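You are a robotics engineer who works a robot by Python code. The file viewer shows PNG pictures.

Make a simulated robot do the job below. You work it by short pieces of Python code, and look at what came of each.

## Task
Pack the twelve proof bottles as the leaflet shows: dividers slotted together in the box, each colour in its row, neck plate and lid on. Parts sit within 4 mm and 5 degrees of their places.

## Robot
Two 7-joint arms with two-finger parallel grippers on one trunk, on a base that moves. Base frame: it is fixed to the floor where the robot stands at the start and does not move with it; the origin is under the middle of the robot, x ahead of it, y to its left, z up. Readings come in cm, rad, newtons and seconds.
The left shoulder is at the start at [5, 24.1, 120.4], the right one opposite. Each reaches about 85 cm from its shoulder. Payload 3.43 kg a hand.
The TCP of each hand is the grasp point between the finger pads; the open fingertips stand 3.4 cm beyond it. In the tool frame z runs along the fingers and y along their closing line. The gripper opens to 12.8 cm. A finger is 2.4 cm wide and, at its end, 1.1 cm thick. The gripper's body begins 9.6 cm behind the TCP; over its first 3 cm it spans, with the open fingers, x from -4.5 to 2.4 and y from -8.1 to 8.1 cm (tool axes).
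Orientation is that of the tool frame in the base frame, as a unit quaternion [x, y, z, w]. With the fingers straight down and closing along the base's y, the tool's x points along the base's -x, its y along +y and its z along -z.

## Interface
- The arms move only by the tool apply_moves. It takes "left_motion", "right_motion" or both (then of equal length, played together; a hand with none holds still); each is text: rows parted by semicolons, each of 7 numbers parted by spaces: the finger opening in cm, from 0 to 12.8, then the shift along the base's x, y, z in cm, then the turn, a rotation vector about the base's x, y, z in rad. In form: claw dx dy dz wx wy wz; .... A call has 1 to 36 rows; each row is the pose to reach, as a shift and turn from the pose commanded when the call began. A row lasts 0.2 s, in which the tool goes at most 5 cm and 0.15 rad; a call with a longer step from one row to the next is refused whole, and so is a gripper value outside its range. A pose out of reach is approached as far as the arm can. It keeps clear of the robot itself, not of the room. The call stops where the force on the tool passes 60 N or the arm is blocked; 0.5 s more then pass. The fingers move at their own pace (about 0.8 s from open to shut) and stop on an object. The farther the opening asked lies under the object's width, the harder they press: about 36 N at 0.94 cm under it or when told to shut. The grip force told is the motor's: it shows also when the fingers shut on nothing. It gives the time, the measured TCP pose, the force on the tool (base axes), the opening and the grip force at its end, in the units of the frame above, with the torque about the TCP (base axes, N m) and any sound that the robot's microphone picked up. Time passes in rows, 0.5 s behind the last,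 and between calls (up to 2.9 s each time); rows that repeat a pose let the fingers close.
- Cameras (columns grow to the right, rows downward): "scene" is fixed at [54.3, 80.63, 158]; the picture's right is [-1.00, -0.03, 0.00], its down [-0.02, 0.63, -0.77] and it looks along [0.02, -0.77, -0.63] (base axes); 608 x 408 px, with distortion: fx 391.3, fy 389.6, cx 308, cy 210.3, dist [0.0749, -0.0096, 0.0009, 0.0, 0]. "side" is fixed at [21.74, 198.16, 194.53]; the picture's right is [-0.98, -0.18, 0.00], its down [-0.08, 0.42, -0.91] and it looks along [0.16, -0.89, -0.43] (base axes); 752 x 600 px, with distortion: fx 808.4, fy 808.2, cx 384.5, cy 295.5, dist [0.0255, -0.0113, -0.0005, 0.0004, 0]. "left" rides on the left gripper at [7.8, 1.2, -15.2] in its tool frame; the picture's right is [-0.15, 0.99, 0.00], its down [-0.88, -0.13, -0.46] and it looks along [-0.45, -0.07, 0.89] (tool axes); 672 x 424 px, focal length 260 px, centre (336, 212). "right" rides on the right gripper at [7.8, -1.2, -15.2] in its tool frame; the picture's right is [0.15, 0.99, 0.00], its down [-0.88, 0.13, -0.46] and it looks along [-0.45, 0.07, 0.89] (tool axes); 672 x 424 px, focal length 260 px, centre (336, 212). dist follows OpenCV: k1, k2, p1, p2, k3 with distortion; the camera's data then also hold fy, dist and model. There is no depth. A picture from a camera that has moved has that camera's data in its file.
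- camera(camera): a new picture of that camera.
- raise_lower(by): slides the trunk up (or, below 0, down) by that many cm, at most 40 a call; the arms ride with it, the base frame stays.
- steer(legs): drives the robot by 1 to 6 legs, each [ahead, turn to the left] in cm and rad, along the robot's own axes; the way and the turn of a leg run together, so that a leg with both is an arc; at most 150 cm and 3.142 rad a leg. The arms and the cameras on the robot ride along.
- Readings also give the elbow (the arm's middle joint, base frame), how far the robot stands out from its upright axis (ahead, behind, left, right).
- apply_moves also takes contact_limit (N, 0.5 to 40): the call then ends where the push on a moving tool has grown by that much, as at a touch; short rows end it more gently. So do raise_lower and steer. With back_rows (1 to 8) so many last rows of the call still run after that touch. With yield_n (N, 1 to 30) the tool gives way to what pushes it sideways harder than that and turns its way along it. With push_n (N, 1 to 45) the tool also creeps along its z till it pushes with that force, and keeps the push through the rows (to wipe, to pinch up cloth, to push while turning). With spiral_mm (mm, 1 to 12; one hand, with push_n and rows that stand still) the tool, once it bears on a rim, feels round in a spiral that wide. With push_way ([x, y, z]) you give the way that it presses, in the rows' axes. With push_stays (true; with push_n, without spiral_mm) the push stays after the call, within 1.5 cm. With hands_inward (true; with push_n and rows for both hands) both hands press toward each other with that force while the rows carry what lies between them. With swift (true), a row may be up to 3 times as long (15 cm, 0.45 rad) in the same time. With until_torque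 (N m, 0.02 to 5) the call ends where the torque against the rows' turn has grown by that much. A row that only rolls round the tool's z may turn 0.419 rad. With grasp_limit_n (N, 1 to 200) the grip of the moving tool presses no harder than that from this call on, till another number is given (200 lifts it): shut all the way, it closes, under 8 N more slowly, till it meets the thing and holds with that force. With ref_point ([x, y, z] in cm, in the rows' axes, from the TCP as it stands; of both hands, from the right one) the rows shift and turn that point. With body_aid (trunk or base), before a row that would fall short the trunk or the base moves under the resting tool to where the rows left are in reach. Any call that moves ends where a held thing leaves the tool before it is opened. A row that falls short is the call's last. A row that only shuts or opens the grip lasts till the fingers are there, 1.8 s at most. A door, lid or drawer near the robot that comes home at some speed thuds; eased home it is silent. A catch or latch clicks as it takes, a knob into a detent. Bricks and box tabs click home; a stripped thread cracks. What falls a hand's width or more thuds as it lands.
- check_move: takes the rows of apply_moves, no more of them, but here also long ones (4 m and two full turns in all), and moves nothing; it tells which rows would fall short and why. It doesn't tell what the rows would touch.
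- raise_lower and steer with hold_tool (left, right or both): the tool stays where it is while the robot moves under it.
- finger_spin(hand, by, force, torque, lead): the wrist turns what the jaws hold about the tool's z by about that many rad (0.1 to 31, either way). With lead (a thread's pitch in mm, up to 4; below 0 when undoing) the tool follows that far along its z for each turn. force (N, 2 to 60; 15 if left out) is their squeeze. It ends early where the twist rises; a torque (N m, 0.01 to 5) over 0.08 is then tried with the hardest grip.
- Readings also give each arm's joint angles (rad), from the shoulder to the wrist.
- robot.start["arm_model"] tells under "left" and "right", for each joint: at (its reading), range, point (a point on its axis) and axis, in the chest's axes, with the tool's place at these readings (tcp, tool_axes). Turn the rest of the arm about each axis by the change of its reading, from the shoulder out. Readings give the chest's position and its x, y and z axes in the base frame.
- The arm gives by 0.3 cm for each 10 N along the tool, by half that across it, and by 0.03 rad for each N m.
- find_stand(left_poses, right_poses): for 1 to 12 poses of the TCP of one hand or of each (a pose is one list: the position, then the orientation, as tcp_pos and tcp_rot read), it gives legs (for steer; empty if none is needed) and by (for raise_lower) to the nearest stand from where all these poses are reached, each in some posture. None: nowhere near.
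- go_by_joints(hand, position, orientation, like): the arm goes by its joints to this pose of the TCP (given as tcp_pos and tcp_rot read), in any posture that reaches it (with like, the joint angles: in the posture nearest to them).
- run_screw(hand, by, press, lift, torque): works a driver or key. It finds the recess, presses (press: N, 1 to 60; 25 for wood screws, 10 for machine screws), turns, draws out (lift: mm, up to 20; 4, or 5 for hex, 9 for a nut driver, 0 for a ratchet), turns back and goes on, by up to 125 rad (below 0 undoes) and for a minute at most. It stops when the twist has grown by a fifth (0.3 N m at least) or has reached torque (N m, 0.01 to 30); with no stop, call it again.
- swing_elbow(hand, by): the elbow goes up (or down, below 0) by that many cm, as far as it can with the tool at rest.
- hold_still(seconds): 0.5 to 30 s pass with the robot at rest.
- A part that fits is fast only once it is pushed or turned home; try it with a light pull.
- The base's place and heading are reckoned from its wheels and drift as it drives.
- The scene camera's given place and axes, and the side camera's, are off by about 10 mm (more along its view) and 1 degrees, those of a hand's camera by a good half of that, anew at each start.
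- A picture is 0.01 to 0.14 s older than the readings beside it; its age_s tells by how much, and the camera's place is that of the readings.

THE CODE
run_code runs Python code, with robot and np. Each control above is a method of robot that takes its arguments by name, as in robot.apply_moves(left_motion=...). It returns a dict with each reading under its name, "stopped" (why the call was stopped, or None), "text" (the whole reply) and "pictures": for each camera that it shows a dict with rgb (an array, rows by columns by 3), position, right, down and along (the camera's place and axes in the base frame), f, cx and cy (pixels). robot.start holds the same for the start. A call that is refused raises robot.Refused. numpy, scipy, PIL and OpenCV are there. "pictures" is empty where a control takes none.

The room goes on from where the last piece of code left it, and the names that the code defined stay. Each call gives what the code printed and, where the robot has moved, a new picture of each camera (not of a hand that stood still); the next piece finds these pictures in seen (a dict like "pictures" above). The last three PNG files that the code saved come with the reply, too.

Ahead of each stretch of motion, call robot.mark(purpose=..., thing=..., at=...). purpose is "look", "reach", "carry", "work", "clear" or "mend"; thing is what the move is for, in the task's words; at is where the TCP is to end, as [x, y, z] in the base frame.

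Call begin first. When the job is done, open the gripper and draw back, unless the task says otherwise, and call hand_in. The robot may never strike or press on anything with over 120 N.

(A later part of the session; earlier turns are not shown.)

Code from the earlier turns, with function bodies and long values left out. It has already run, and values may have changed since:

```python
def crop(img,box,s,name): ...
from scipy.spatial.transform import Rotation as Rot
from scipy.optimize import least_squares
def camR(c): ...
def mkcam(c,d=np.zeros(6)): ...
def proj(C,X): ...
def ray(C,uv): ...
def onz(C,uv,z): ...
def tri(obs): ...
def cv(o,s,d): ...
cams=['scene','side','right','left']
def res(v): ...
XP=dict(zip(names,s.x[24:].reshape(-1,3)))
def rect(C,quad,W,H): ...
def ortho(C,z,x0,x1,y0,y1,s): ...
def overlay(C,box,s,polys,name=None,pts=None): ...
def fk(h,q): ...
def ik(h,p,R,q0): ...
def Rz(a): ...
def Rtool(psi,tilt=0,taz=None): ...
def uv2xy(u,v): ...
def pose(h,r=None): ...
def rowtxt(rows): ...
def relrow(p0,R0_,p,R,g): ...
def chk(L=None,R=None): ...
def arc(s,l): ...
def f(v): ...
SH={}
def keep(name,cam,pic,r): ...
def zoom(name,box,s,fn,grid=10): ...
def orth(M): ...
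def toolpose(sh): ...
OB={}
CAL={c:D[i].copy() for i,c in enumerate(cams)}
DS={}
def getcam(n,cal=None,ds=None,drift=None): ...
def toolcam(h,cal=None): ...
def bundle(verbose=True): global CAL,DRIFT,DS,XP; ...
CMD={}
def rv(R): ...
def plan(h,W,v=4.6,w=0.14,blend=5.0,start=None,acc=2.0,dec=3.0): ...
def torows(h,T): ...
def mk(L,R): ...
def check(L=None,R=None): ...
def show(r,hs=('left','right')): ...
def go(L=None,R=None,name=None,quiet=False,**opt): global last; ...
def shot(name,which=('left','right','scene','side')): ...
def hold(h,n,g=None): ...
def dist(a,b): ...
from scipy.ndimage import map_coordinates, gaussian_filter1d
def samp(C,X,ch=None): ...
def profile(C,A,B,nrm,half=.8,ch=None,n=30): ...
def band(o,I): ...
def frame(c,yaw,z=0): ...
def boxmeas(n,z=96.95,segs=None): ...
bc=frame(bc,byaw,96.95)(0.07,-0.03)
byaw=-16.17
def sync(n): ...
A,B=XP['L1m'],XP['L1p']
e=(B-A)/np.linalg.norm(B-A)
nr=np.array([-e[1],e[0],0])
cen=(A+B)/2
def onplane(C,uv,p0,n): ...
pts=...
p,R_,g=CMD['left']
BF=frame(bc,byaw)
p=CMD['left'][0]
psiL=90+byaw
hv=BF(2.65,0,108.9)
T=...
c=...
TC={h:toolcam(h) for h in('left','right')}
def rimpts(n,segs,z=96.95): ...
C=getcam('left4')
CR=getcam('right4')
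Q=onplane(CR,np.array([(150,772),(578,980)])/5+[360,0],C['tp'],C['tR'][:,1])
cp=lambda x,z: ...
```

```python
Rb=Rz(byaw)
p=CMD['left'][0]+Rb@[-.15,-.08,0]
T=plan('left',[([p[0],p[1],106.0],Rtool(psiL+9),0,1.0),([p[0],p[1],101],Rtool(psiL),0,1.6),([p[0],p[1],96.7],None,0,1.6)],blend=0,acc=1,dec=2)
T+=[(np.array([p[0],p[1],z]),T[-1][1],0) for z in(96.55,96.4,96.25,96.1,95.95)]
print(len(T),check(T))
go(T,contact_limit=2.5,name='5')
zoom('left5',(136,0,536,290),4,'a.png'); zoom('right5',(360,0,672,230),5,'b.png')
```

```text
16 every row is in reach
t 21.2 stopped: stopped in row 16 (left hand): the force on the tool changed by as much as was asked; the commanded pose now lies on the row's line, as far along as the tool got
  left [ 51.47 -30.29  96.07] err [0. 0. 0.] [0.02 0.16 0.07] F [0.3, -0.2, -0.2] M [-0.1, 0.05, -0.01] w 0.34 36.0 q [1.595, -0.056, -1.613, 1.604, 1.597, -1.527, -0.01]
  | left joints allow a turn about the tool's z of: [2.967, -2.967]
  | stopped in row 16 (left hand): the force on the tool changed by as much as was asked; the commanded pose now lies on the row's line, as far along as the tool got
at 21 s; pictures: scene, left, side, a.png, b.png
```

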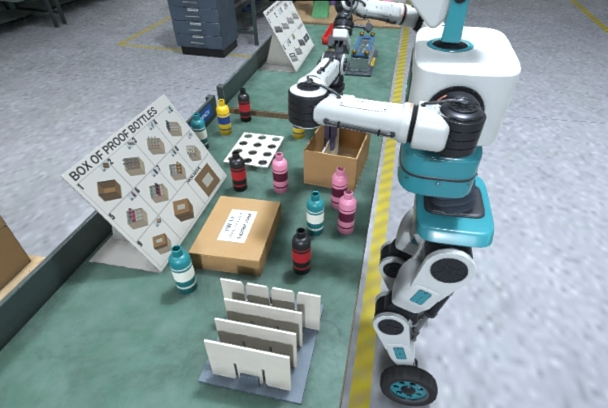

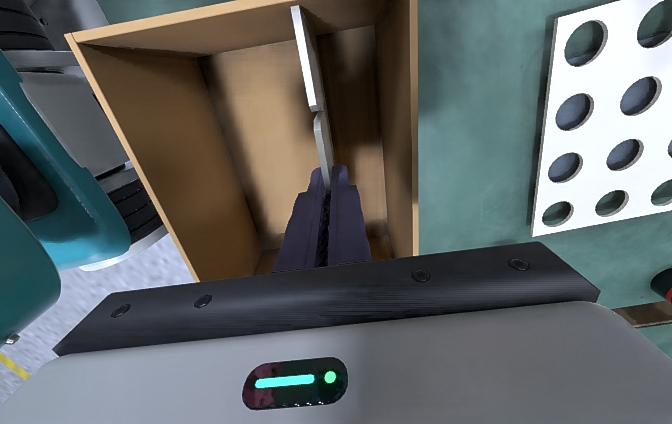

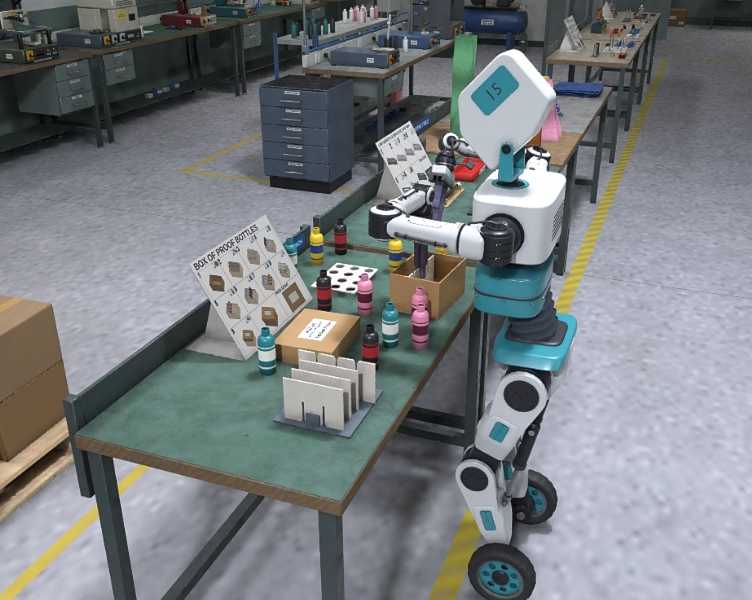

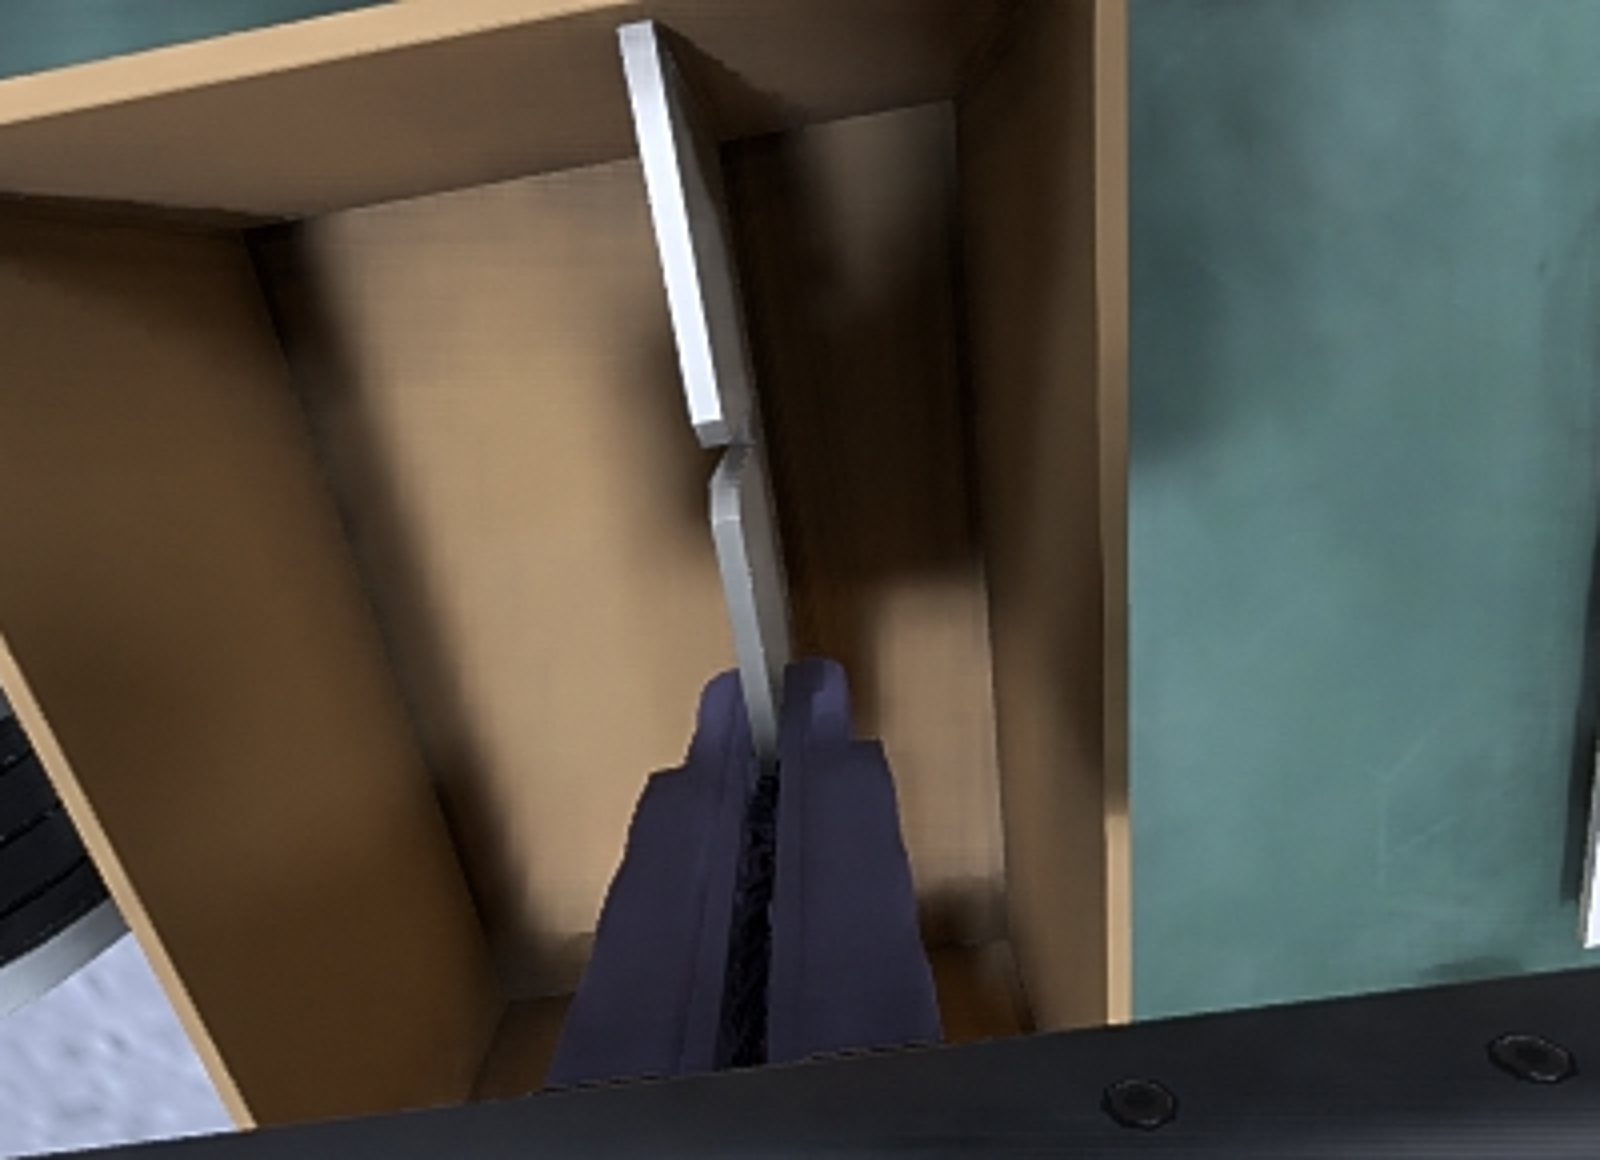

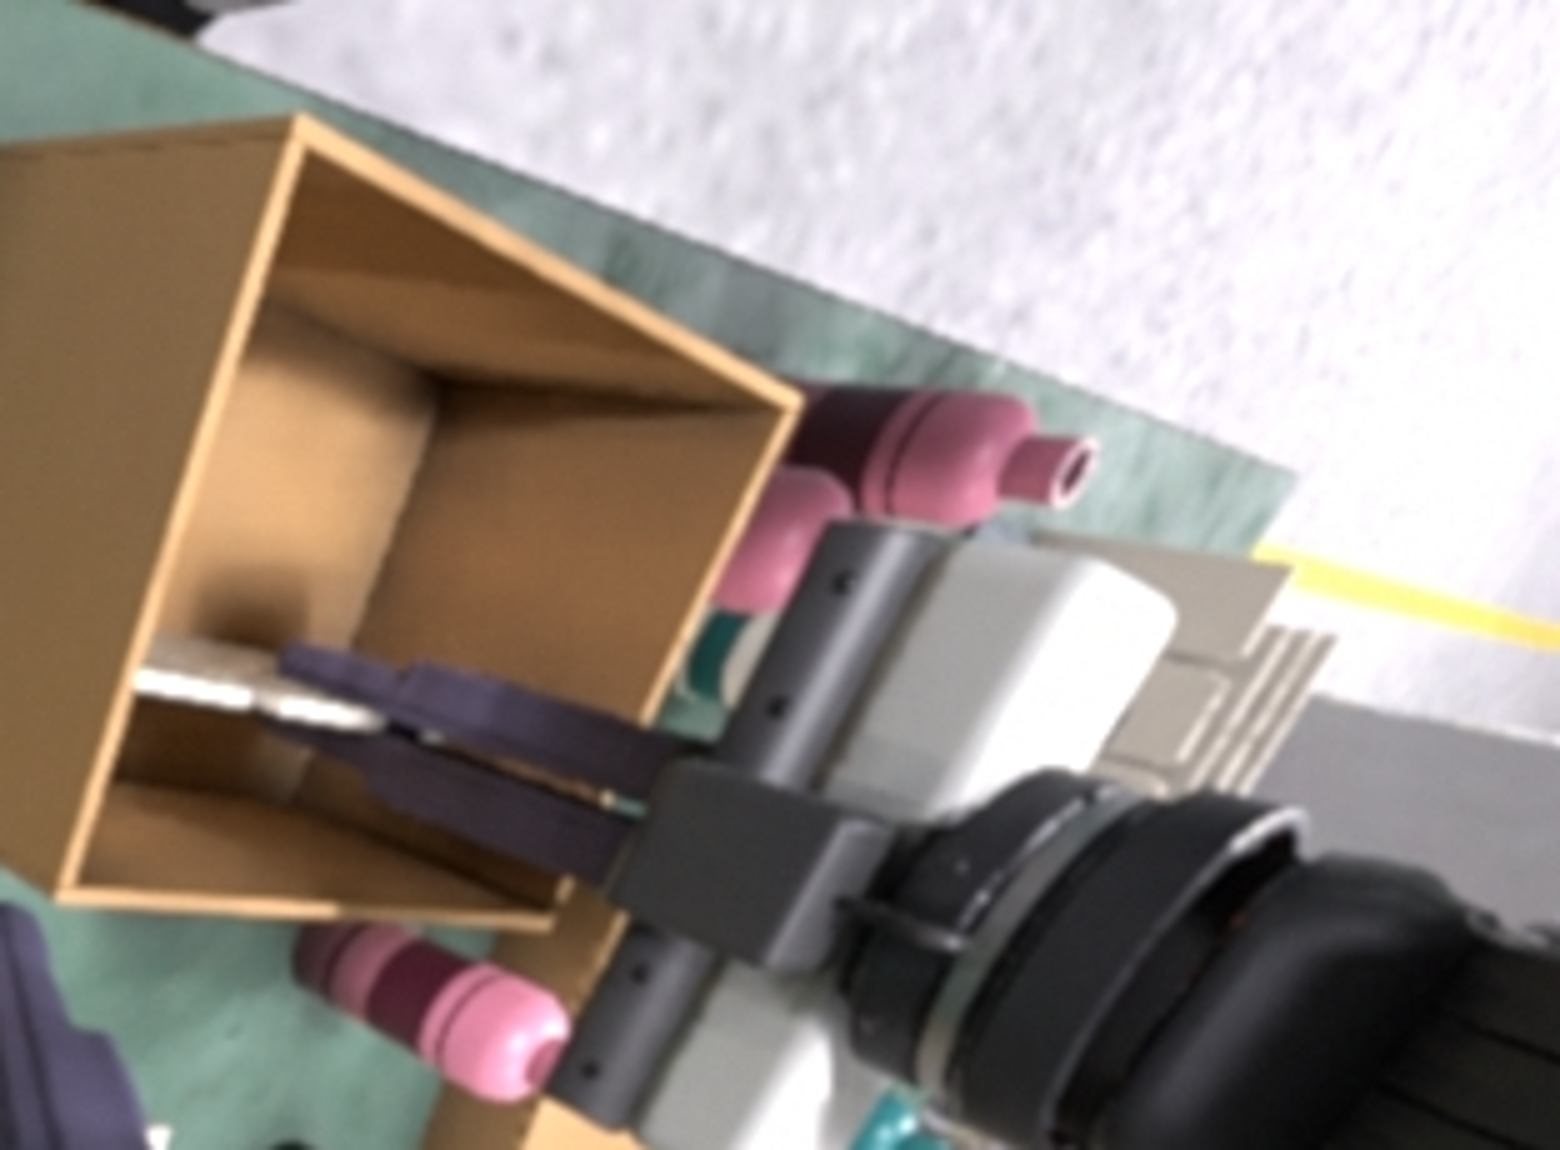

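```python
ZR=97.0
def boxfit(n,skip=(),z=None,verbose=False,fitz=False):
    """box pose (a,b,yaw offsets in the nominal box frame) from rim centre lines"""
    C=getcam(n); z=z or ZR; F=frame(bc,byaw,z); ex=Rb[:,0]; ey=Rb[:,1]; A=[];y=[];tag=[]
    for side,sg in(('near',-1),('far',1),('right',-1),('left',1)):
        lng=side in('near','far')
        for t in (np.arange(-9,9.1,1.5) if lng else np.arange(-6,6.1,1.5)):
            if side in skip: continue
            s_=sg*(7.95 if lng else 10.6)
            P0,P1,nr=(F(s_,t-.7),F(s_,t+.7),ex) if lng else (F(t-.7,s_),F(t+.7,s_),ey)
            uv=proj(C,np.array([P0-nr*.6,P1+nr*.6,P0+nr*.6,P1-nr*.6]))
            if uv.min()<1 or uv[:,0].max()>671 or uv[:,1].max()>423: continue
            o,I=profile(C,P0,P1,nr,half=.65,ch=[1,0,0],n=12); a,b=band(o,I); m=np.interp((a+b)/2,o,I)
            if not(.3<b-a<.58) or m<I[:8].mean()+12 or m<I[-8:].mean()+12: continue
            A.append([1,0,-t,(P0-C['p'])@ex/(C['p'][2]-z)] if lng else [0,1,t,(P0-C['p'])@ey/(C['p'][2]-z)]); y.append((a+b)/2); tag.append((side,t))
    A=np.array(A);y=np.array(y); k=4 if fitz else 3
    s=least_squares(lambda v:np.r_[(A[:,:k]@v-y)/.03,v/np.array([1,1,.1,.3])[:k]],np.zeros(k),loss='cauchy')
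    r=A[:,:k]@s.x-y
    if verbose: print([(t,round(float(q),2)) for t,q in zip(tag,y)])
    cnt={sd:sum(1 for t,q in zip(tag,r) if t[0]==sd and abs(q)<.08) for sd in('near','far','right','left')}
    return np.r_[s.x[:2],np.degrees(s.x[2]),s.x[3:]],cnt
def cardline(n,a0,z,ts,along='b',half=.7):
    C=getcam(n); F=frame(bc,byaw,z); out=[]
    for t in ts:
        P0,P1,nr=(F(a0,t-.8),F(a0,t+.8),Rb[:,0]) if along=='b' else (F(t-.8,a0),F(t+.8,a0),Rb[:,1])
        a,b=band(*profile(C,P0,P1,nr,half=half,ch=[0,0,1],n=12)); out.append((t,round(a0+(a+b)/2,2),round(b-a,2)))
    return [tuple(float(x) for x in o) for o in out]
def samecam(n,ref): SH[n]['tp']=SH[ref]['tp']; DS[n]=DS[ref]
samecam('right5','right2')
for n in('left4','left5','right2','right4','right5'): print(n,boxfit(n),boxfit(n,fitz=True)[0])
print(cardline('left5',2.65,96.3,[9,7,3.5,2.2])); print(cardline('right5',2.65,96.3,[-8.5,-7,-3.5,-2.2]))
C=getcam('left5'); print('tool in box',Rb.T@(C['tp']-bc),np.degrees(Rb.T@rv(C['tR']@Rtool(psiL).T)))
```

```text
left4 (array([-0.08, -0.03,  0.1 ]), {'near': 7, 'far': 13, 'right': 2, 'left': 8}) [-0.08 -0.03  0.12 -0.02]
left5 (array([ 0.07,  0.01, -0.14]), {'near': 7, 'far': 5, 'right': 0, 'left': 2}) [ 0.06  0.01 -0.1  -0.01]
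right2 (array([-0.05,  0.03, -0.07]), {'near': 13, 'far': 11, 'right': 5, 'left': 0}) [-0.05  0.04 -0.07 -0.  ]
right4 (array([-0.04,  0.07, -0.08]), {'near': 13, 'far': 8, 'right': 6, 'left': 0}) [-0.03  0.04 -0.12  0.03]
right5 (array([-0.01,  0.04, -0.27]), {'near': 13, 'far': 13, 'right': 9, 'left': 0}) [-0.01  0.04 -0.27 -0.  ]
[(9.0, 2.74, 0.42), (7.0, 2.75, 0.41), (3.5, 2.76, 0.4), (2.2, 2.76, 0.4)]
[(-8.5, 2.72, 0.53), (-7.0, 2.72, 0.52), (-3.5, 2.72, 0.54), (-2.2, 2.71, 0.56)]
tool in box [ 2.79  0.06 -0.98] [-0.02  0.19  0.04]
at 21 s; pictures: none, as the robot has not moved
```

```python
robot.mark(purpose='clear',thing='long divider',at=[float(x) for x in CMD['left'][0]+[0,0,8]])
p,R_,_=CMD['left']
go([(p,R_,0.8),(p,R_,1.5)],name='6')
samecam('right6','right2')
print(boxfit('left6'),cardline('left6',2.65,96.3,[9,7,3.5,2.2])); print(boxfit('right6'),cardline('right6',2.65,96.3,[-8.5,-7,-3.5,-2.2]))
```

```text
t 22.3 stopped: None
  left [ 51.47 -30.29  96.06] err [ 0.    0.   -0.01] [0.02 0.16 0.07] F [0.0, 0.0, -1.2] M [-0.04, 0.04, -0.06] w 1.55 0.0 q [1.595, -0.056, -1.613, 1.604, 1.597, -1.527, -0.01]
  | left joints allow a turn about the tool's z of: [2.967, -2.967]
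(array([ 0.07,  0.  , -0.15]), {'near': 7, 'far': 5, 'right': 0, 'left': 2}) [(9.0, 2.66, 0.42), (7.0, 2.67, 0.41), (3.5, 2.68, 0.39), (2.2, 2.65, 0.47)]
(array([-0.01,  0.04, -0.26]), {'near': 13, 'far': 13, 'right': 9, 'left': 0}) [(-8.5, 2.54, 0.52), (-7.0, 2.54, 0.52), (-3.5, 2.54, 0.54), (-2.2, 2.54, 0.54)]
at 22 s; pictures: scene, left, side
```

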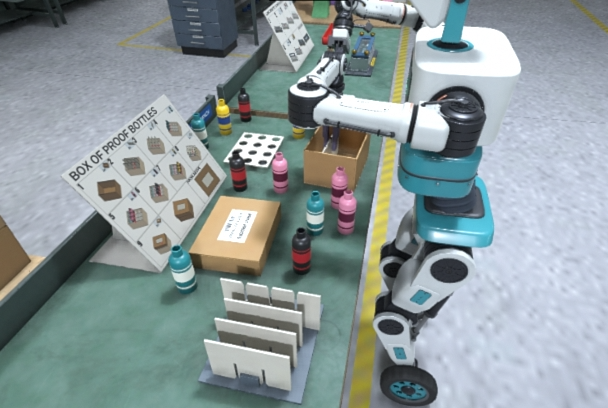

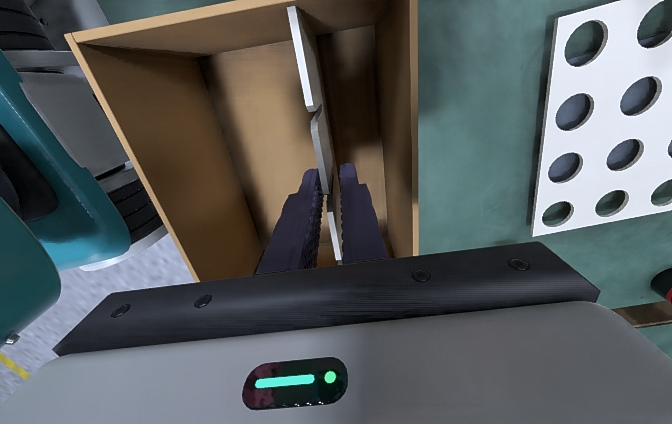

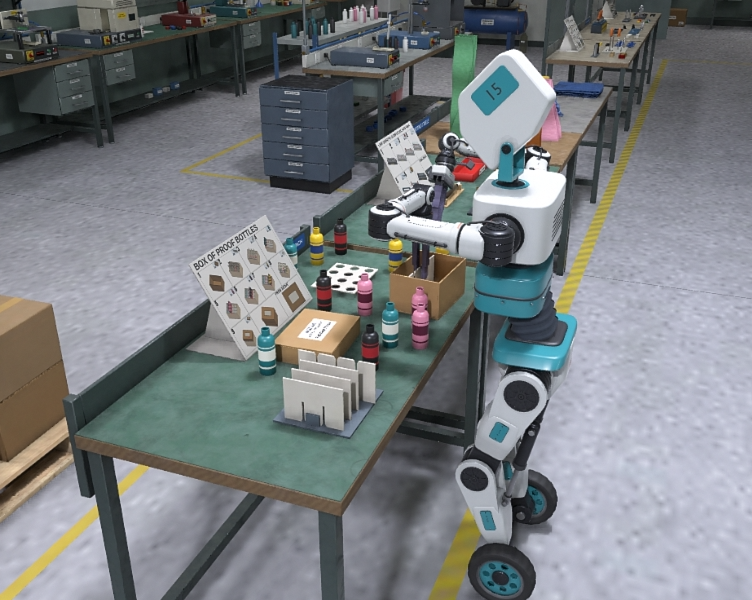

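```python
shot('7'); samecam('right7','right2')
print(boxfit('left7'),cardline('left7',2.65,96.3,[9,7,3.5,2.2])); print(boxfit('right7'),cardline('right7',2.65,96.3,[-8.5,-7,-3.5,-2.2]))
zoom('left7',(236,0,436,280),5,'a.png')
```

```text
(array([ 0.07,  0.  , -0.15]), {'near': 7, 'far': 5, 'right': 0, 'left': 2}) [(9.0, 2.57, 0.42), (7.0, 2.58, 0.41), (3.5, 2.59, 0.39), (2.2, 2.59, 0.4)]
(array([-0.01,  0.03, -0.27]), {'near': 13, 'far': 13, 'right': 9, 'left': 0}) [(-8.5, 2.55, 0.53), (-7.0, 2.55, 0.53), (-3.5, 2.54, 0.55), (-2.2, 2.54, 0.56)]
at 22 s; pictures: a.png
```

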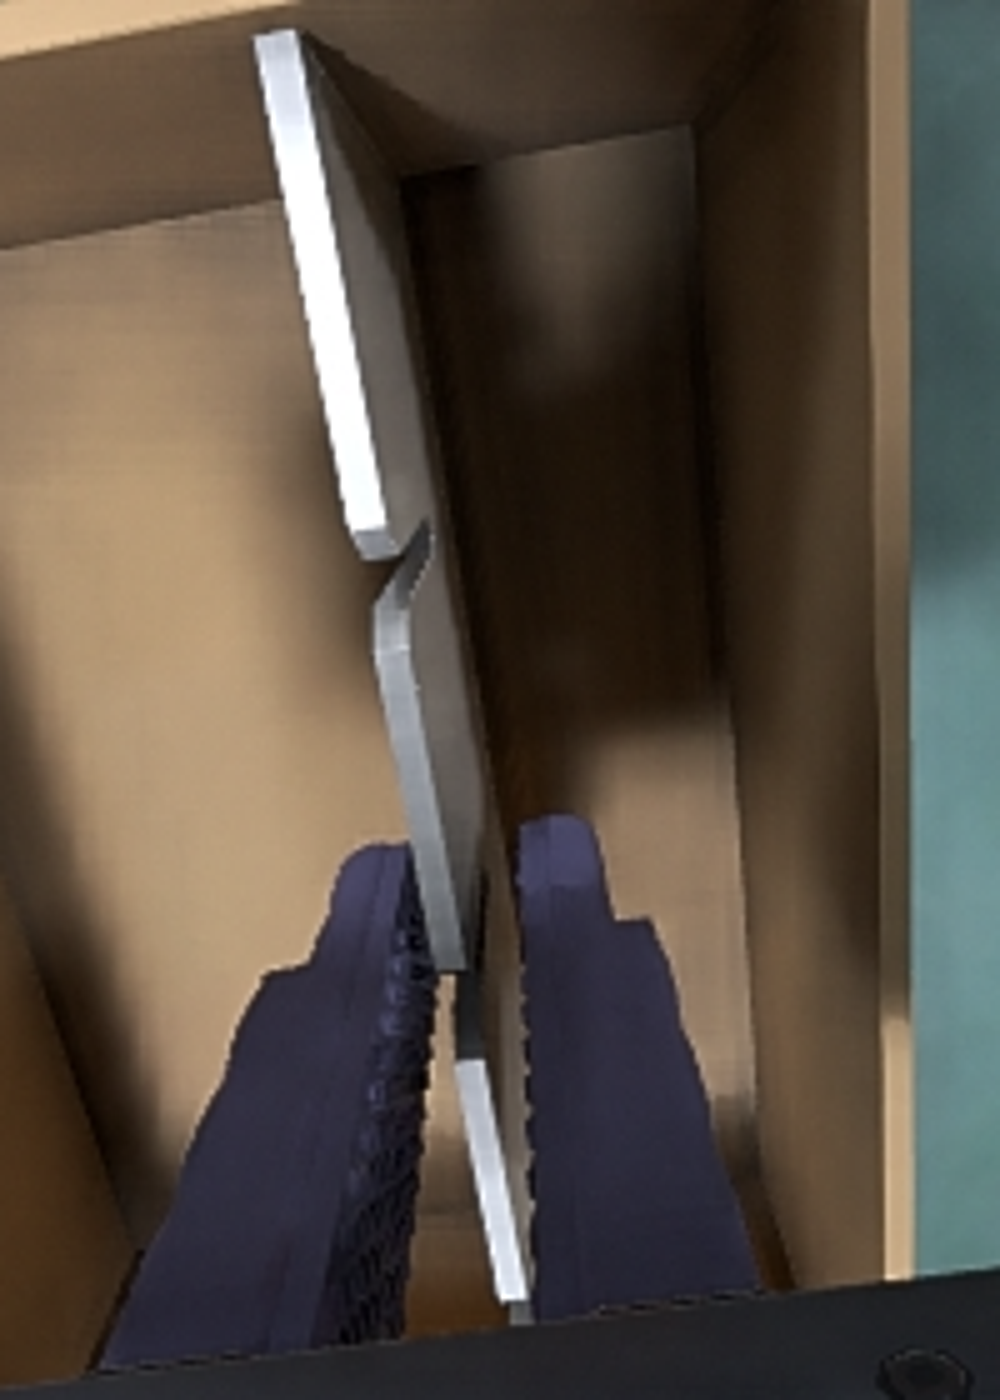

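```python
for i in range(4):
    shot('7b',('left',)); print(SH['left7b']['pic']['age_s'],cardline('left7b',2.65,96.3,[9,7,3.5,2.2]))
for n in('left5','left7b'):
    C=getcam(n)
    for z in(85.3,):
        for t in(3,6,9):
            o,I=profile(C,BF(2.85,t-1,z),BF(2.85,t+1,z),Rb[:,0],half=.7,ch=[0,0,1]); g=gaussian_filter1d(I,1.5,order=1); k=30+np.argmin(g[30:]); print(n,t,'far foot edge',round(2.85+o[k],2),round(g[k],2))
```

```text
0.017 [(9.0, 2.57, 0.42), (7.0, 2.58, 0.41), (3.5, 2.59, 0.39), (2.2, 2.59, 0.4)]
0.017 [(9.0, 2.57, 0.42), (7.0, 2.58, 0.41), (3.5, 2.59, 0.39), (2.2, 2.59, 0.4)]
0.017 [(9.0, 2.57, 0.42), (7.0, 2.58, 0.41), (3.5, 2.59, 0.39), (2.2, 2.59, 0.4)]
0.017 [(9.0, 2.57, 0.42), (7.0, 2.58, 0.41), (3.5, 2.59, 0.39), (2.2, 2.59, 0.4)]
left5 3 far foot edge 2.68 -2.94
left5 6 far foot edge 2.68 -2.77
left5 9 far foot edge 2.65 -1.87
left7b 3 far foot edge 2.64 -3.33
left7b 6 far foot edge 2.64 -3.58
left7b 9 far foot edge 2.59 -2.16
at 22 s; pictures: none, as the robot has not moved
```

```python
last=robot.hold_still(seconds=1.0); shot('8'); samecam('right8','right2'); print(last['time'])
print(boxfit('left8'),cardline('left8',2.65,96.3,[9,7,3.5,2.2])); print(boxfit('right8'),cardline('right8',2.65,96.3,[-8.5,-7,-3.5,-2.2]))
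# the held card as seen in the tool frame, while it hung free
Ct=dict(TC['left']); Ct['rgb']=SH['left4']['pic']['rgb']
for x in(3,6,9):
    o,I=profile(Ct,np.array([x-1,0,10.81]),np.array([x+1,0,10.81]),[0,1,0],half=.7,ch=[1,0,-1]); g=gaussian_filter1d(I,1.5,order=1); print(x,'foot edge y',o[np.argmax(g)])
C=getcam('left8')
for a0 in(-7.75,7.75):
  for t in(0,4):
    o,I=profile(C,BF(a0,t-1,85.3),BF(a0,t+1,85.3),Rb[:,0],half=.7); g=np.abs(gaussian_filter1d(I,1.5,order=1)); print(a0,t,'floor edge',a0+o[np.argmax(g)],g.max())
```

```text
23.5
(array([ 0.07, -0.  , -0.19]), {'near': 7, 'far': 5, 'right': 0, 'left': 2}) [(9.0, 2.69, 0.42), (7.0, 2.7, 0.42), (3.5, 2.71, 0.4), (2.2, 2.66, 0.5)]
(array([-0.01,  0.04, -0.27]), {'near': 13, 'far': 13, 'right': 9, 'left': 0}) [(-8.5, 2.66, 0.52), (-7.0, 2.67, 0.51), (-3.5, 2.67, 0.53), (-2.2, 2.66, 0.54)]
3 foot edge y 0.1400000000000008
6 foot edge y 0.13000000000000078
9 foot edge y 0.13000000000000078
-7.75 0 floor edge -7.699999999999999 0.7247776231576873
-7.75 4 floor edge -7.669999999999999 0.6862641811041224
7.75 0 floor edge 7.82 3.6945813658667612
7.75 4 floor edge 7.830000000000001 0.7110485261328283
at 23 s; pictures: scene, side
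```

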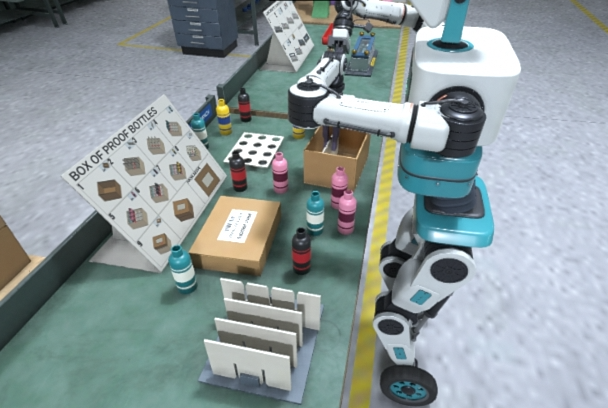

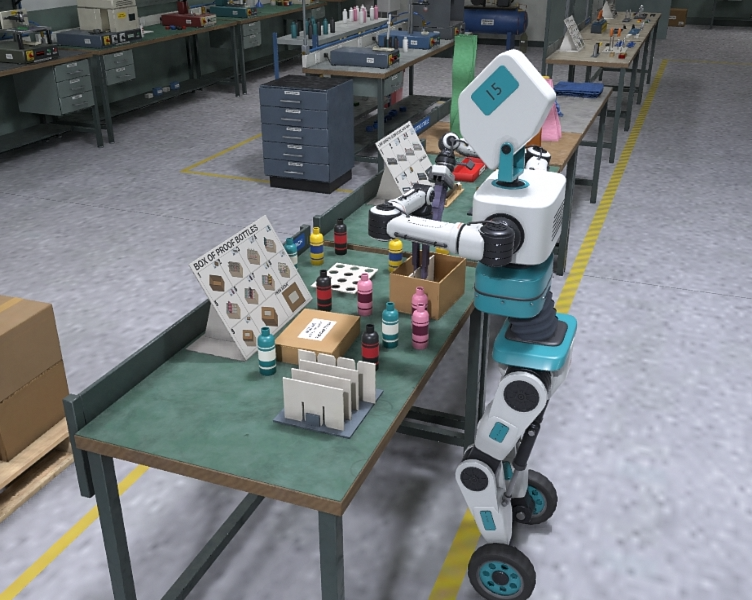

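```python
def cardgrip(nm):
    A,B=XP[nm+'m'],XP[nm+'p']; c=(A+B)/2; return np.array([c[0],c[1],96.2])
p=CMD['left'][0]; g=cardgrip('L2')
T=plan('left',[([p[0],p[1],101.0],None,2.0,2.2),([p[0],p[1],105.5],None,2.4),([g[0],g[1],106],Rtool(169.41),2.4),([g[0],g[1],100.5],None,2.4,3.0),(g,None,2.0,2.5)],blend=2.2)
T+=[(T[-1][0],T[-1][1],0.0)]*2
c=check(T); print(len(T),c)
if c.startswith('every'):
    robot.mark(purpose='reach',thing='second long divider',at=[float(x) for x in g])
    go(T,name='9'); samecam('right9','right2')
    print(boxfit('right9'),cardline('right9',2.65,96.3,[-8.5,-7,-3.5,-2.2,2.5,8]))
    zoom('left9',(186,0,526,270),4,'a.png')
```

```text
25 every row is in reach
t 29.0 stopped: None
  left [64.01 30.05 96.17] err [-0.15 -0.14 -0.03] [-0.01 -0.11  0.15] F [0.3, 0.2, 0.6] M [-0.03, 0.0, 0.02] w 0.31 36.3 q [1.475, 1.585, -1.484, 1.751, 1.571, -1.559, 0.168]
  | left joints allow a turn about the tool's z of: [3.142, -2.793]
(array([-0.01,  0.04, -0.31]), {'near': 13, 'far': 12, 'right': 9, 'left': 0}) [(-8.5, 2.65, 0.53), (-7.0, 2.65, 0.53), (-3.5, 2.66, 0.55), (-2.2, 2.67, 0.57), (2.5, 2.66, 0.56), (8.0, 2.65, 0.6)]
at 29 s; pictures: scene, left, side, a.png
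```

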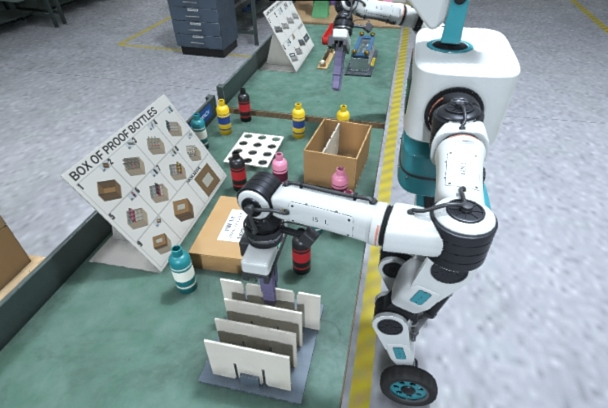

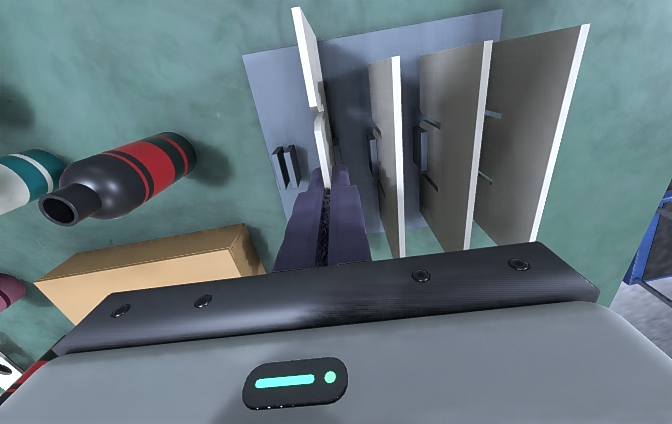

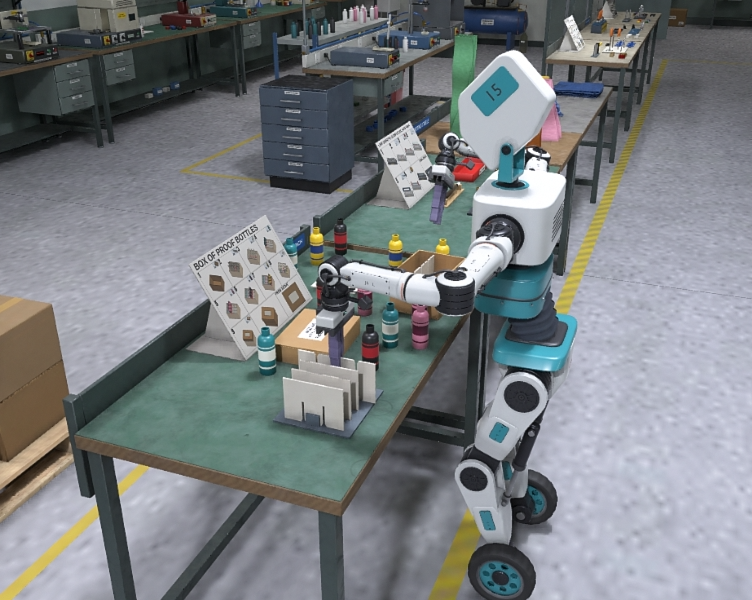

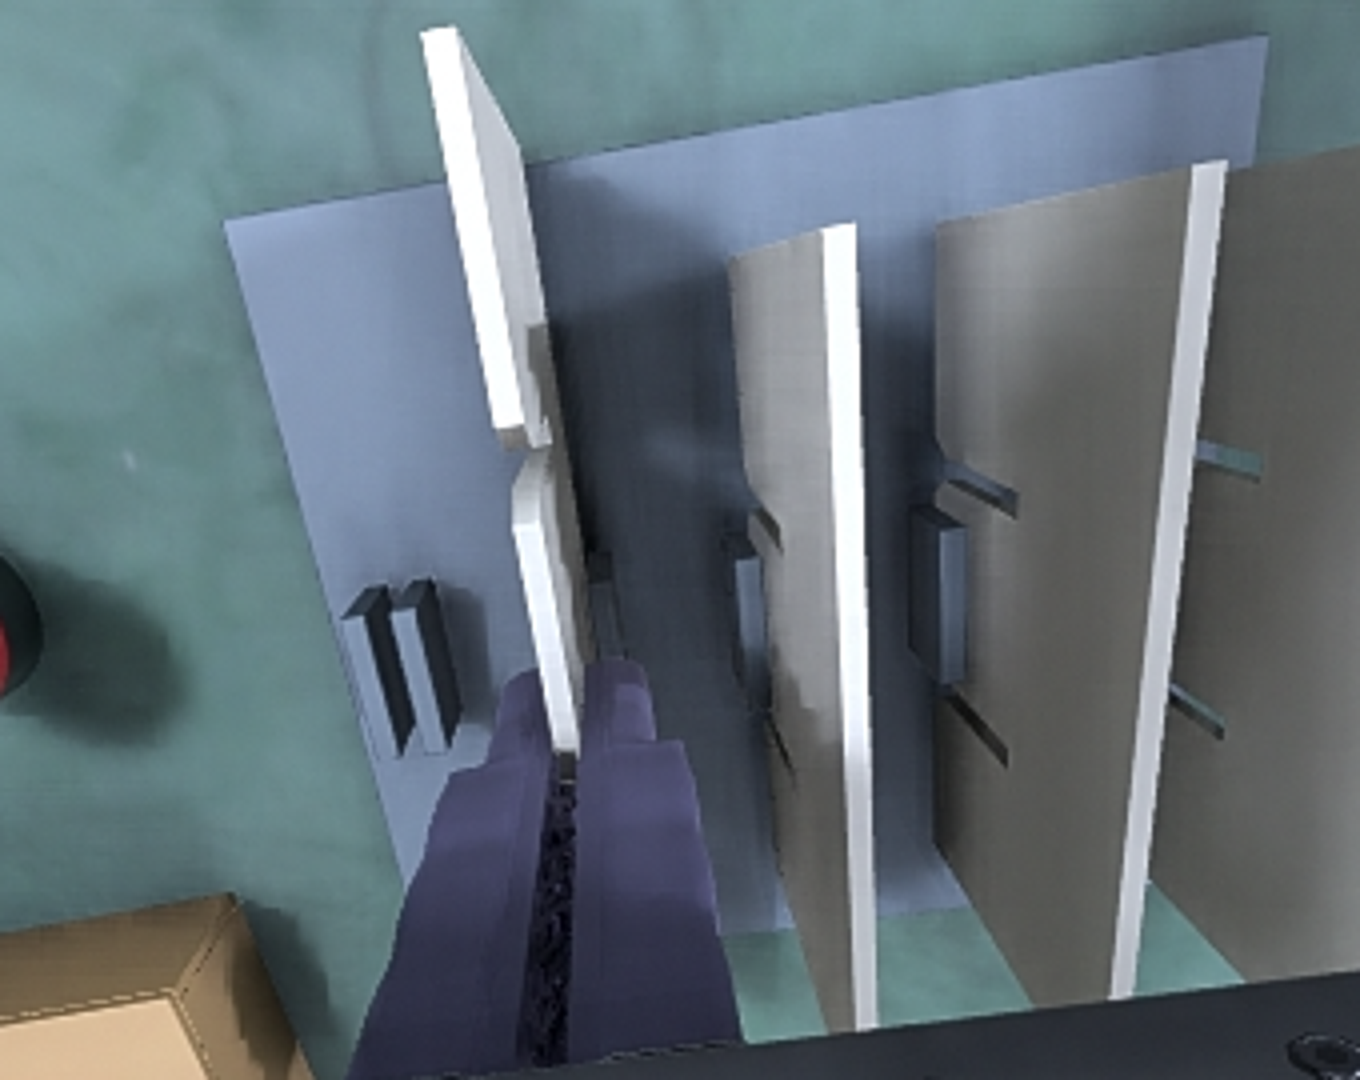

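```python
C=getcam('left9'); A,B=XP['S2m'],XP['S2p']; e=(B-A)/np.linalg.norm(B-A); nr=np.array([-e[1],e[0],0]); cen=(A+B)/2
Q=onplane(C,np.array([(1017,492),(1017,518),(1006,747),(1007,768),(937,225),(935,845),(1192,165)])/4+[186,0],cen-nr*.2,nr); print('slots',np.c_[(Q-cen)@e,Q[:,2]])
p=CMD['left'][0]; hv=BF(-2.65,0,108.7)
T=plan('left',[([p[0],p[1],100],None,0,3.0),([p[0],p[1],111],Rtool(169.41),0),(BF(-1.5,6,111.5),Rtool(psiL+16),0),(hv,Rtool(psiL+9),0,3.0)],blend=2.0)
c=check(T); print(len(T),c)
if c.startswith('every'):
    robot.mark(purpose='carry',thing='second long divider',at=[float(x) for x in BF(-2.65,0,96.1)])
    go(T,name='10'); samecam('right10','right2')
    b,cnt=boxfit('left10'); print(b,cnt,boxfit('right10'))
    C=getcam('left10'); print('tool in box',Rb.T@(C['tp']-bc)-[b[0],b[1],0],np.degrees(Rb.T@rv(C['tR']@Rtool(psiL+9).T)))
    print(cardline('left10',2.65,96.3,[9,7,3.5,-3,-8]))
    zoom('left10',(186,0,526,270),4,'a.png')
```

```text
slots [[-2.81 90.58]
 [-2.32 90.63]
 [ 2.63 90.46]
 [ 3.09 90.56]
 [-7.56 85.15]
 [ 8.04 84.96]
 [-7.67 96.23]]
21 every row is in reach
t 34.2 stopped: None
  left [ 45.87 -28.83 108.7 ] err [-0.39 -0.    0.  ] [ 0.1   0.24 -0.05] F [0.5, 0.7, -1.2] M [-0.02, 0.0, 0.0] w 0.31 36.1 q [1.911, -0.052, -1.466, 1.705, 1.92, -1.606, 0.269]
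  | left joints allow a turn about the tool's z of: [3.316, -3.316]
[-0.12 -0.06 -0.08] {'near': 12, 'far': 13, 'right': 4, 'left': 9} (array([-0.02,  0.04, -0.3 ]), {'near': 13, 'far': 13, 'right': 8, 'left': 0})
tool in box [-2.81 -0.03 11.73] [-0.05  0.16 -0.08]
[(9.0, 2.51, 0.42), (7.0, 2.52, 0.42), (3.5, 2.53, 0.4), (-3.0, 2.55, 0.42), (-8.0, 2.58, 0.45)]
at 34 s; pictures: scene, left, side, a.png
```

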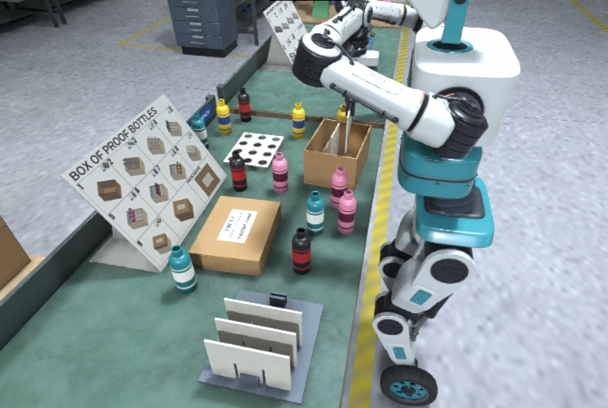

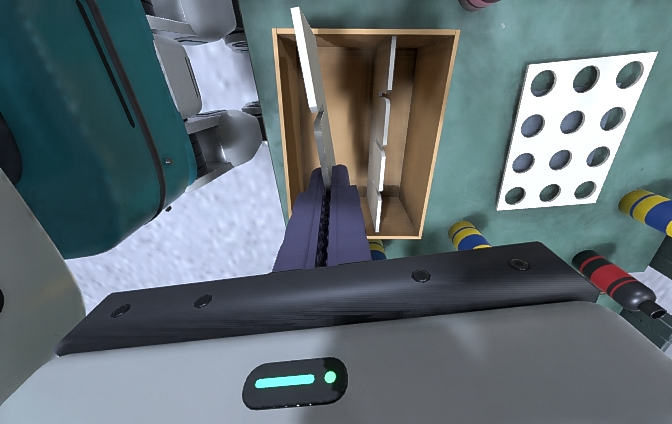

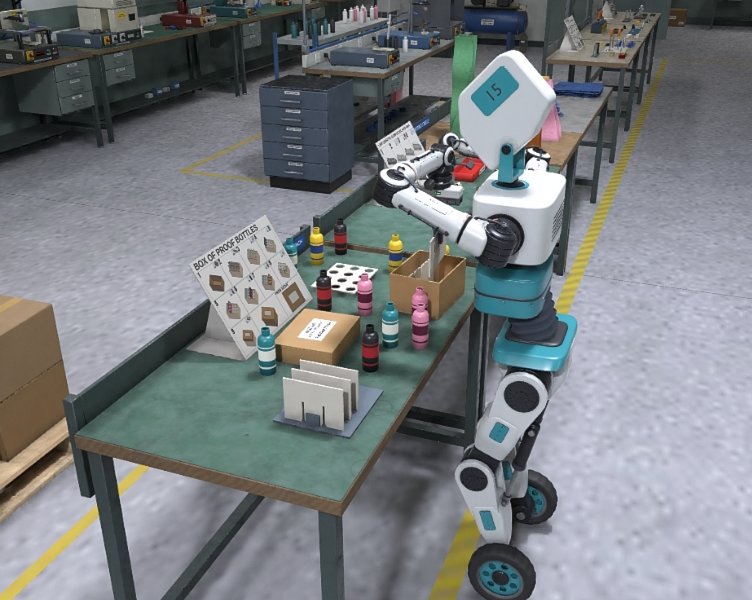

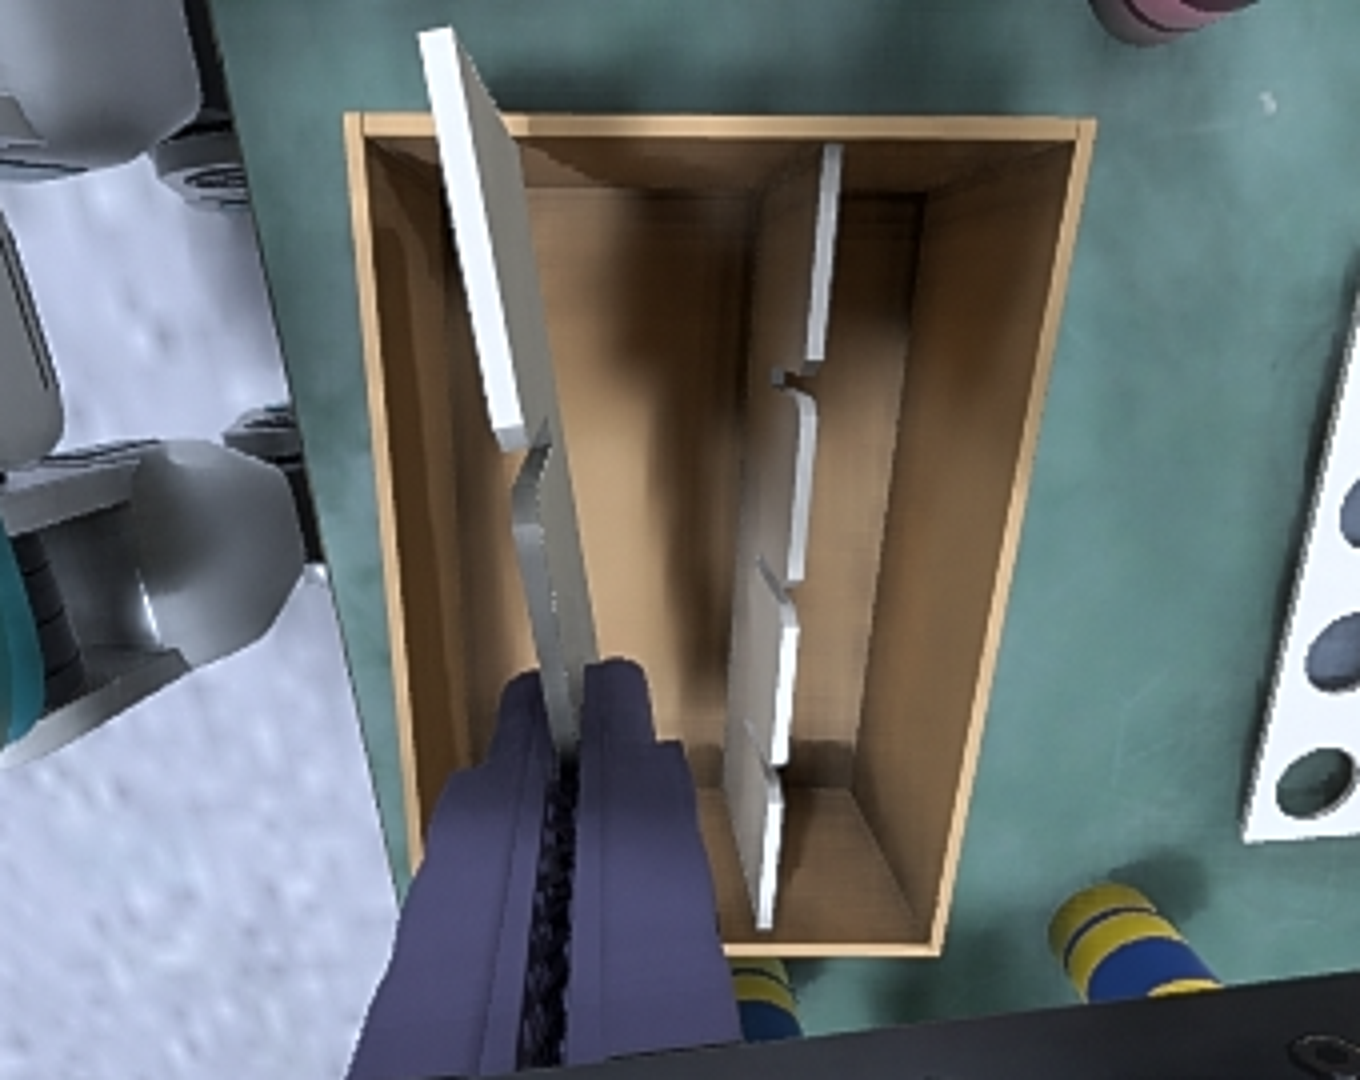

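```python
p=CMD['left'][0]+Rb@[.16,.07,0]
Rf=Rot.from_rotvec(Rb@np.radians([0,-.1,0])).as_matrix()@Rtool(psiL-.05)
T=plan('left',[([p[0],p[1],106.0],Rtool(psiL+8),0,1.0),([p[0],p[1],101],Rf,0,1.6),([p[0],p[1],96.6],None,0,1.6)],blend=0,acc=1,dec=2)
T+=[(np.array([p[0],p[1],z]),T[-1][1],0) for z in(96.4,96.25,96.12,96.0,95.9,95.8)]
go(T,contact_limit=2.5,name='11'); samecam('right11','right2')
CMD['left']=(np.array([p[0],p[1],CMD['left'][0][2]]),)+CMD['left'][1:]
print(boxfit('left11'),cardline('left11',-2.65,96.3,[9,7,3.5,2.2]),cardline('left11',2.65,96.3,[9,7,3.5,-2.2]))
print(boxfit('right11'),cardline('right11',-2.65,96.3,[-8.5,-7,-3.5,-2.2]),cardline('right11',2.65,96.3,[-8.5,-7,-3.5,-2.2]))
```

```text
t 41.0 stopped: stopped in row 17 (left hand): the force on the tool changed by as much as was asked; the commanded pose now lies on the row's line, as far along as the tool got
  left [ 46.31 -28.88  95.87] err [0. 0. 0.] [-0.13  0.12  0.12] F [-0.2, 0.1, 0.8] M [-0.02, 0.0, 0.0] w 0.31 35.4 q [1.7, -0.065, -1.689, 1.78, 1.672, -1.417, 0.161]
  | left joints allow a turn about the tool's z of: [3.142, -2.967]
  | stopped in row 17 (left hand): the force on the tool changed by as much as was asked; the commanded pose now lies on the row's line, as far along as the tool got
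(array([-0.06,  0.  , -0.54]), {'near': 6, 'far': 7, 'right': 0, 'left': 0}) [(9.0, -2.58, 0.41), (7.0, -2.58, 0.41), (3.5, -2.57, 0.4), (2.2, -2.57, 0.4)] [(9.0, 2.56, 0.4), (7.0, 2.58, 0.41), (3.5, 2.58, 0.4), (-2.2, 2.61, 0.41)]
(array([-0.02, -0.03, -0.24]), {'near': 13, 'far': 13, 'right': 9, 'left': 0}) [(-8.5, -2.55, 0.48), (-7.0, -2.55, 0.51), (-3.5, -2.54, 0.51), (-2.2, -2.53, 0.53)] [(-8.5, 2.66, 0.5), (-7.0, 2.67, 0.51), (-3.5, 2.66, 0.54), (-2.2, 2.67, 0.55)]
at 41 s; pictures: scene, left, side
```

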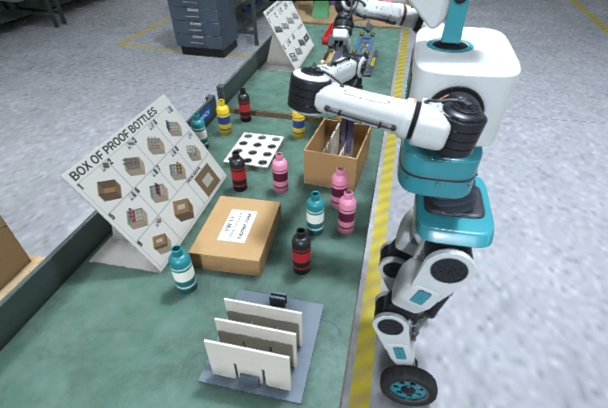

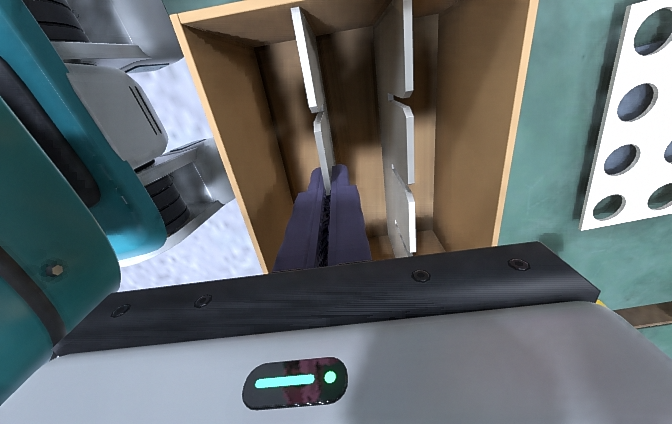

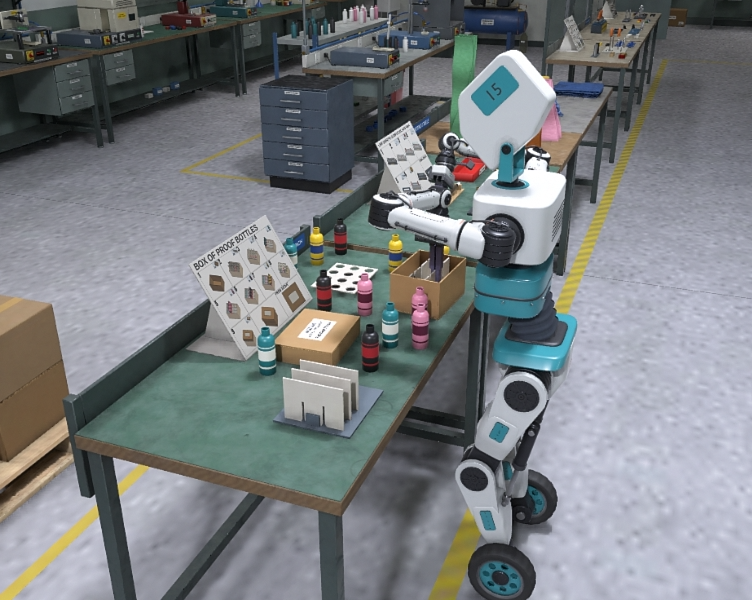

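```python
robot.mark(purpose='clear',thing='second long divider',at=[float(x) for x in CMD['left'][0]+[0,0,8]])
p,R_,_=CMD['left']
go([(p,R_,0.7),(p,R_,1.1),(p,R_,1.5),(p,R_,1.5),(p,R_,1.5)],name='12'); samecam('right12','right2')
def both(n):
    print(boxfit('left'+n),cardline('left'+n,-2.65,96.2,[9,7,3.5,2.2]),cardline('left'+n,2.65,96.2,[9,7,3.5,-2.2]))
    print(boxfit('right'+n),cardline('right'+n,-2.65,96.2,[-8.5,-7,-3.5,-2.2]),cardline('right'+n,2.65,96.2,[-8.5,-7,-3.5,-2.2]))
both('12')
```

```text
t 42.3 stopped: None
  left [ 46.31 -28.88  95.87] err [-0.12 -0.08  0.  ] [-0.13  0.12  0.12] F [-0.3, 0.9, -0.4] M [0.01, -0.02, -0.02] w 1.51 0.0 q [1.7, -0.065, -1.689, 1.782, 1.672, -1.417, 0.161]
  | left joints allow a turn about the tool's z of: [3.142, -2.967]
(array([-0.06,  0.  , -0.54]), {'near': 6, 'far': 7, 'right': 0, 'left': 0}) [(9.0, -3.14, 0.38), (7.0, -3.14, 0.39), (3.5, -3.13, 0.4), (2.2, -3.12, 0.39)] [(9.0, 2.58, 0.4), (7.0, 2.6, 0.41), (3.5, 2.61, 0.4), (-2.2, 2.63, 0.41)]
(array([-0.02, -0.04, -0.24]), {'near': 13, 'far': 13, 'right': 9, 'left': 0}) [(-8.5, -3.1, 0.44), (-7.0, -3.1, 0.45), (-3.5, -3.09, 0.46), (-2.2, -3.09, 0.46)] [(-8.5, 2.66, 0.52), (-7.0, 2.67, 0.52), (-3.5, 2.66, 0.54), (-2.2, 2.66, 0.56)]
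at 42 s; pictures: scene, left, side
```

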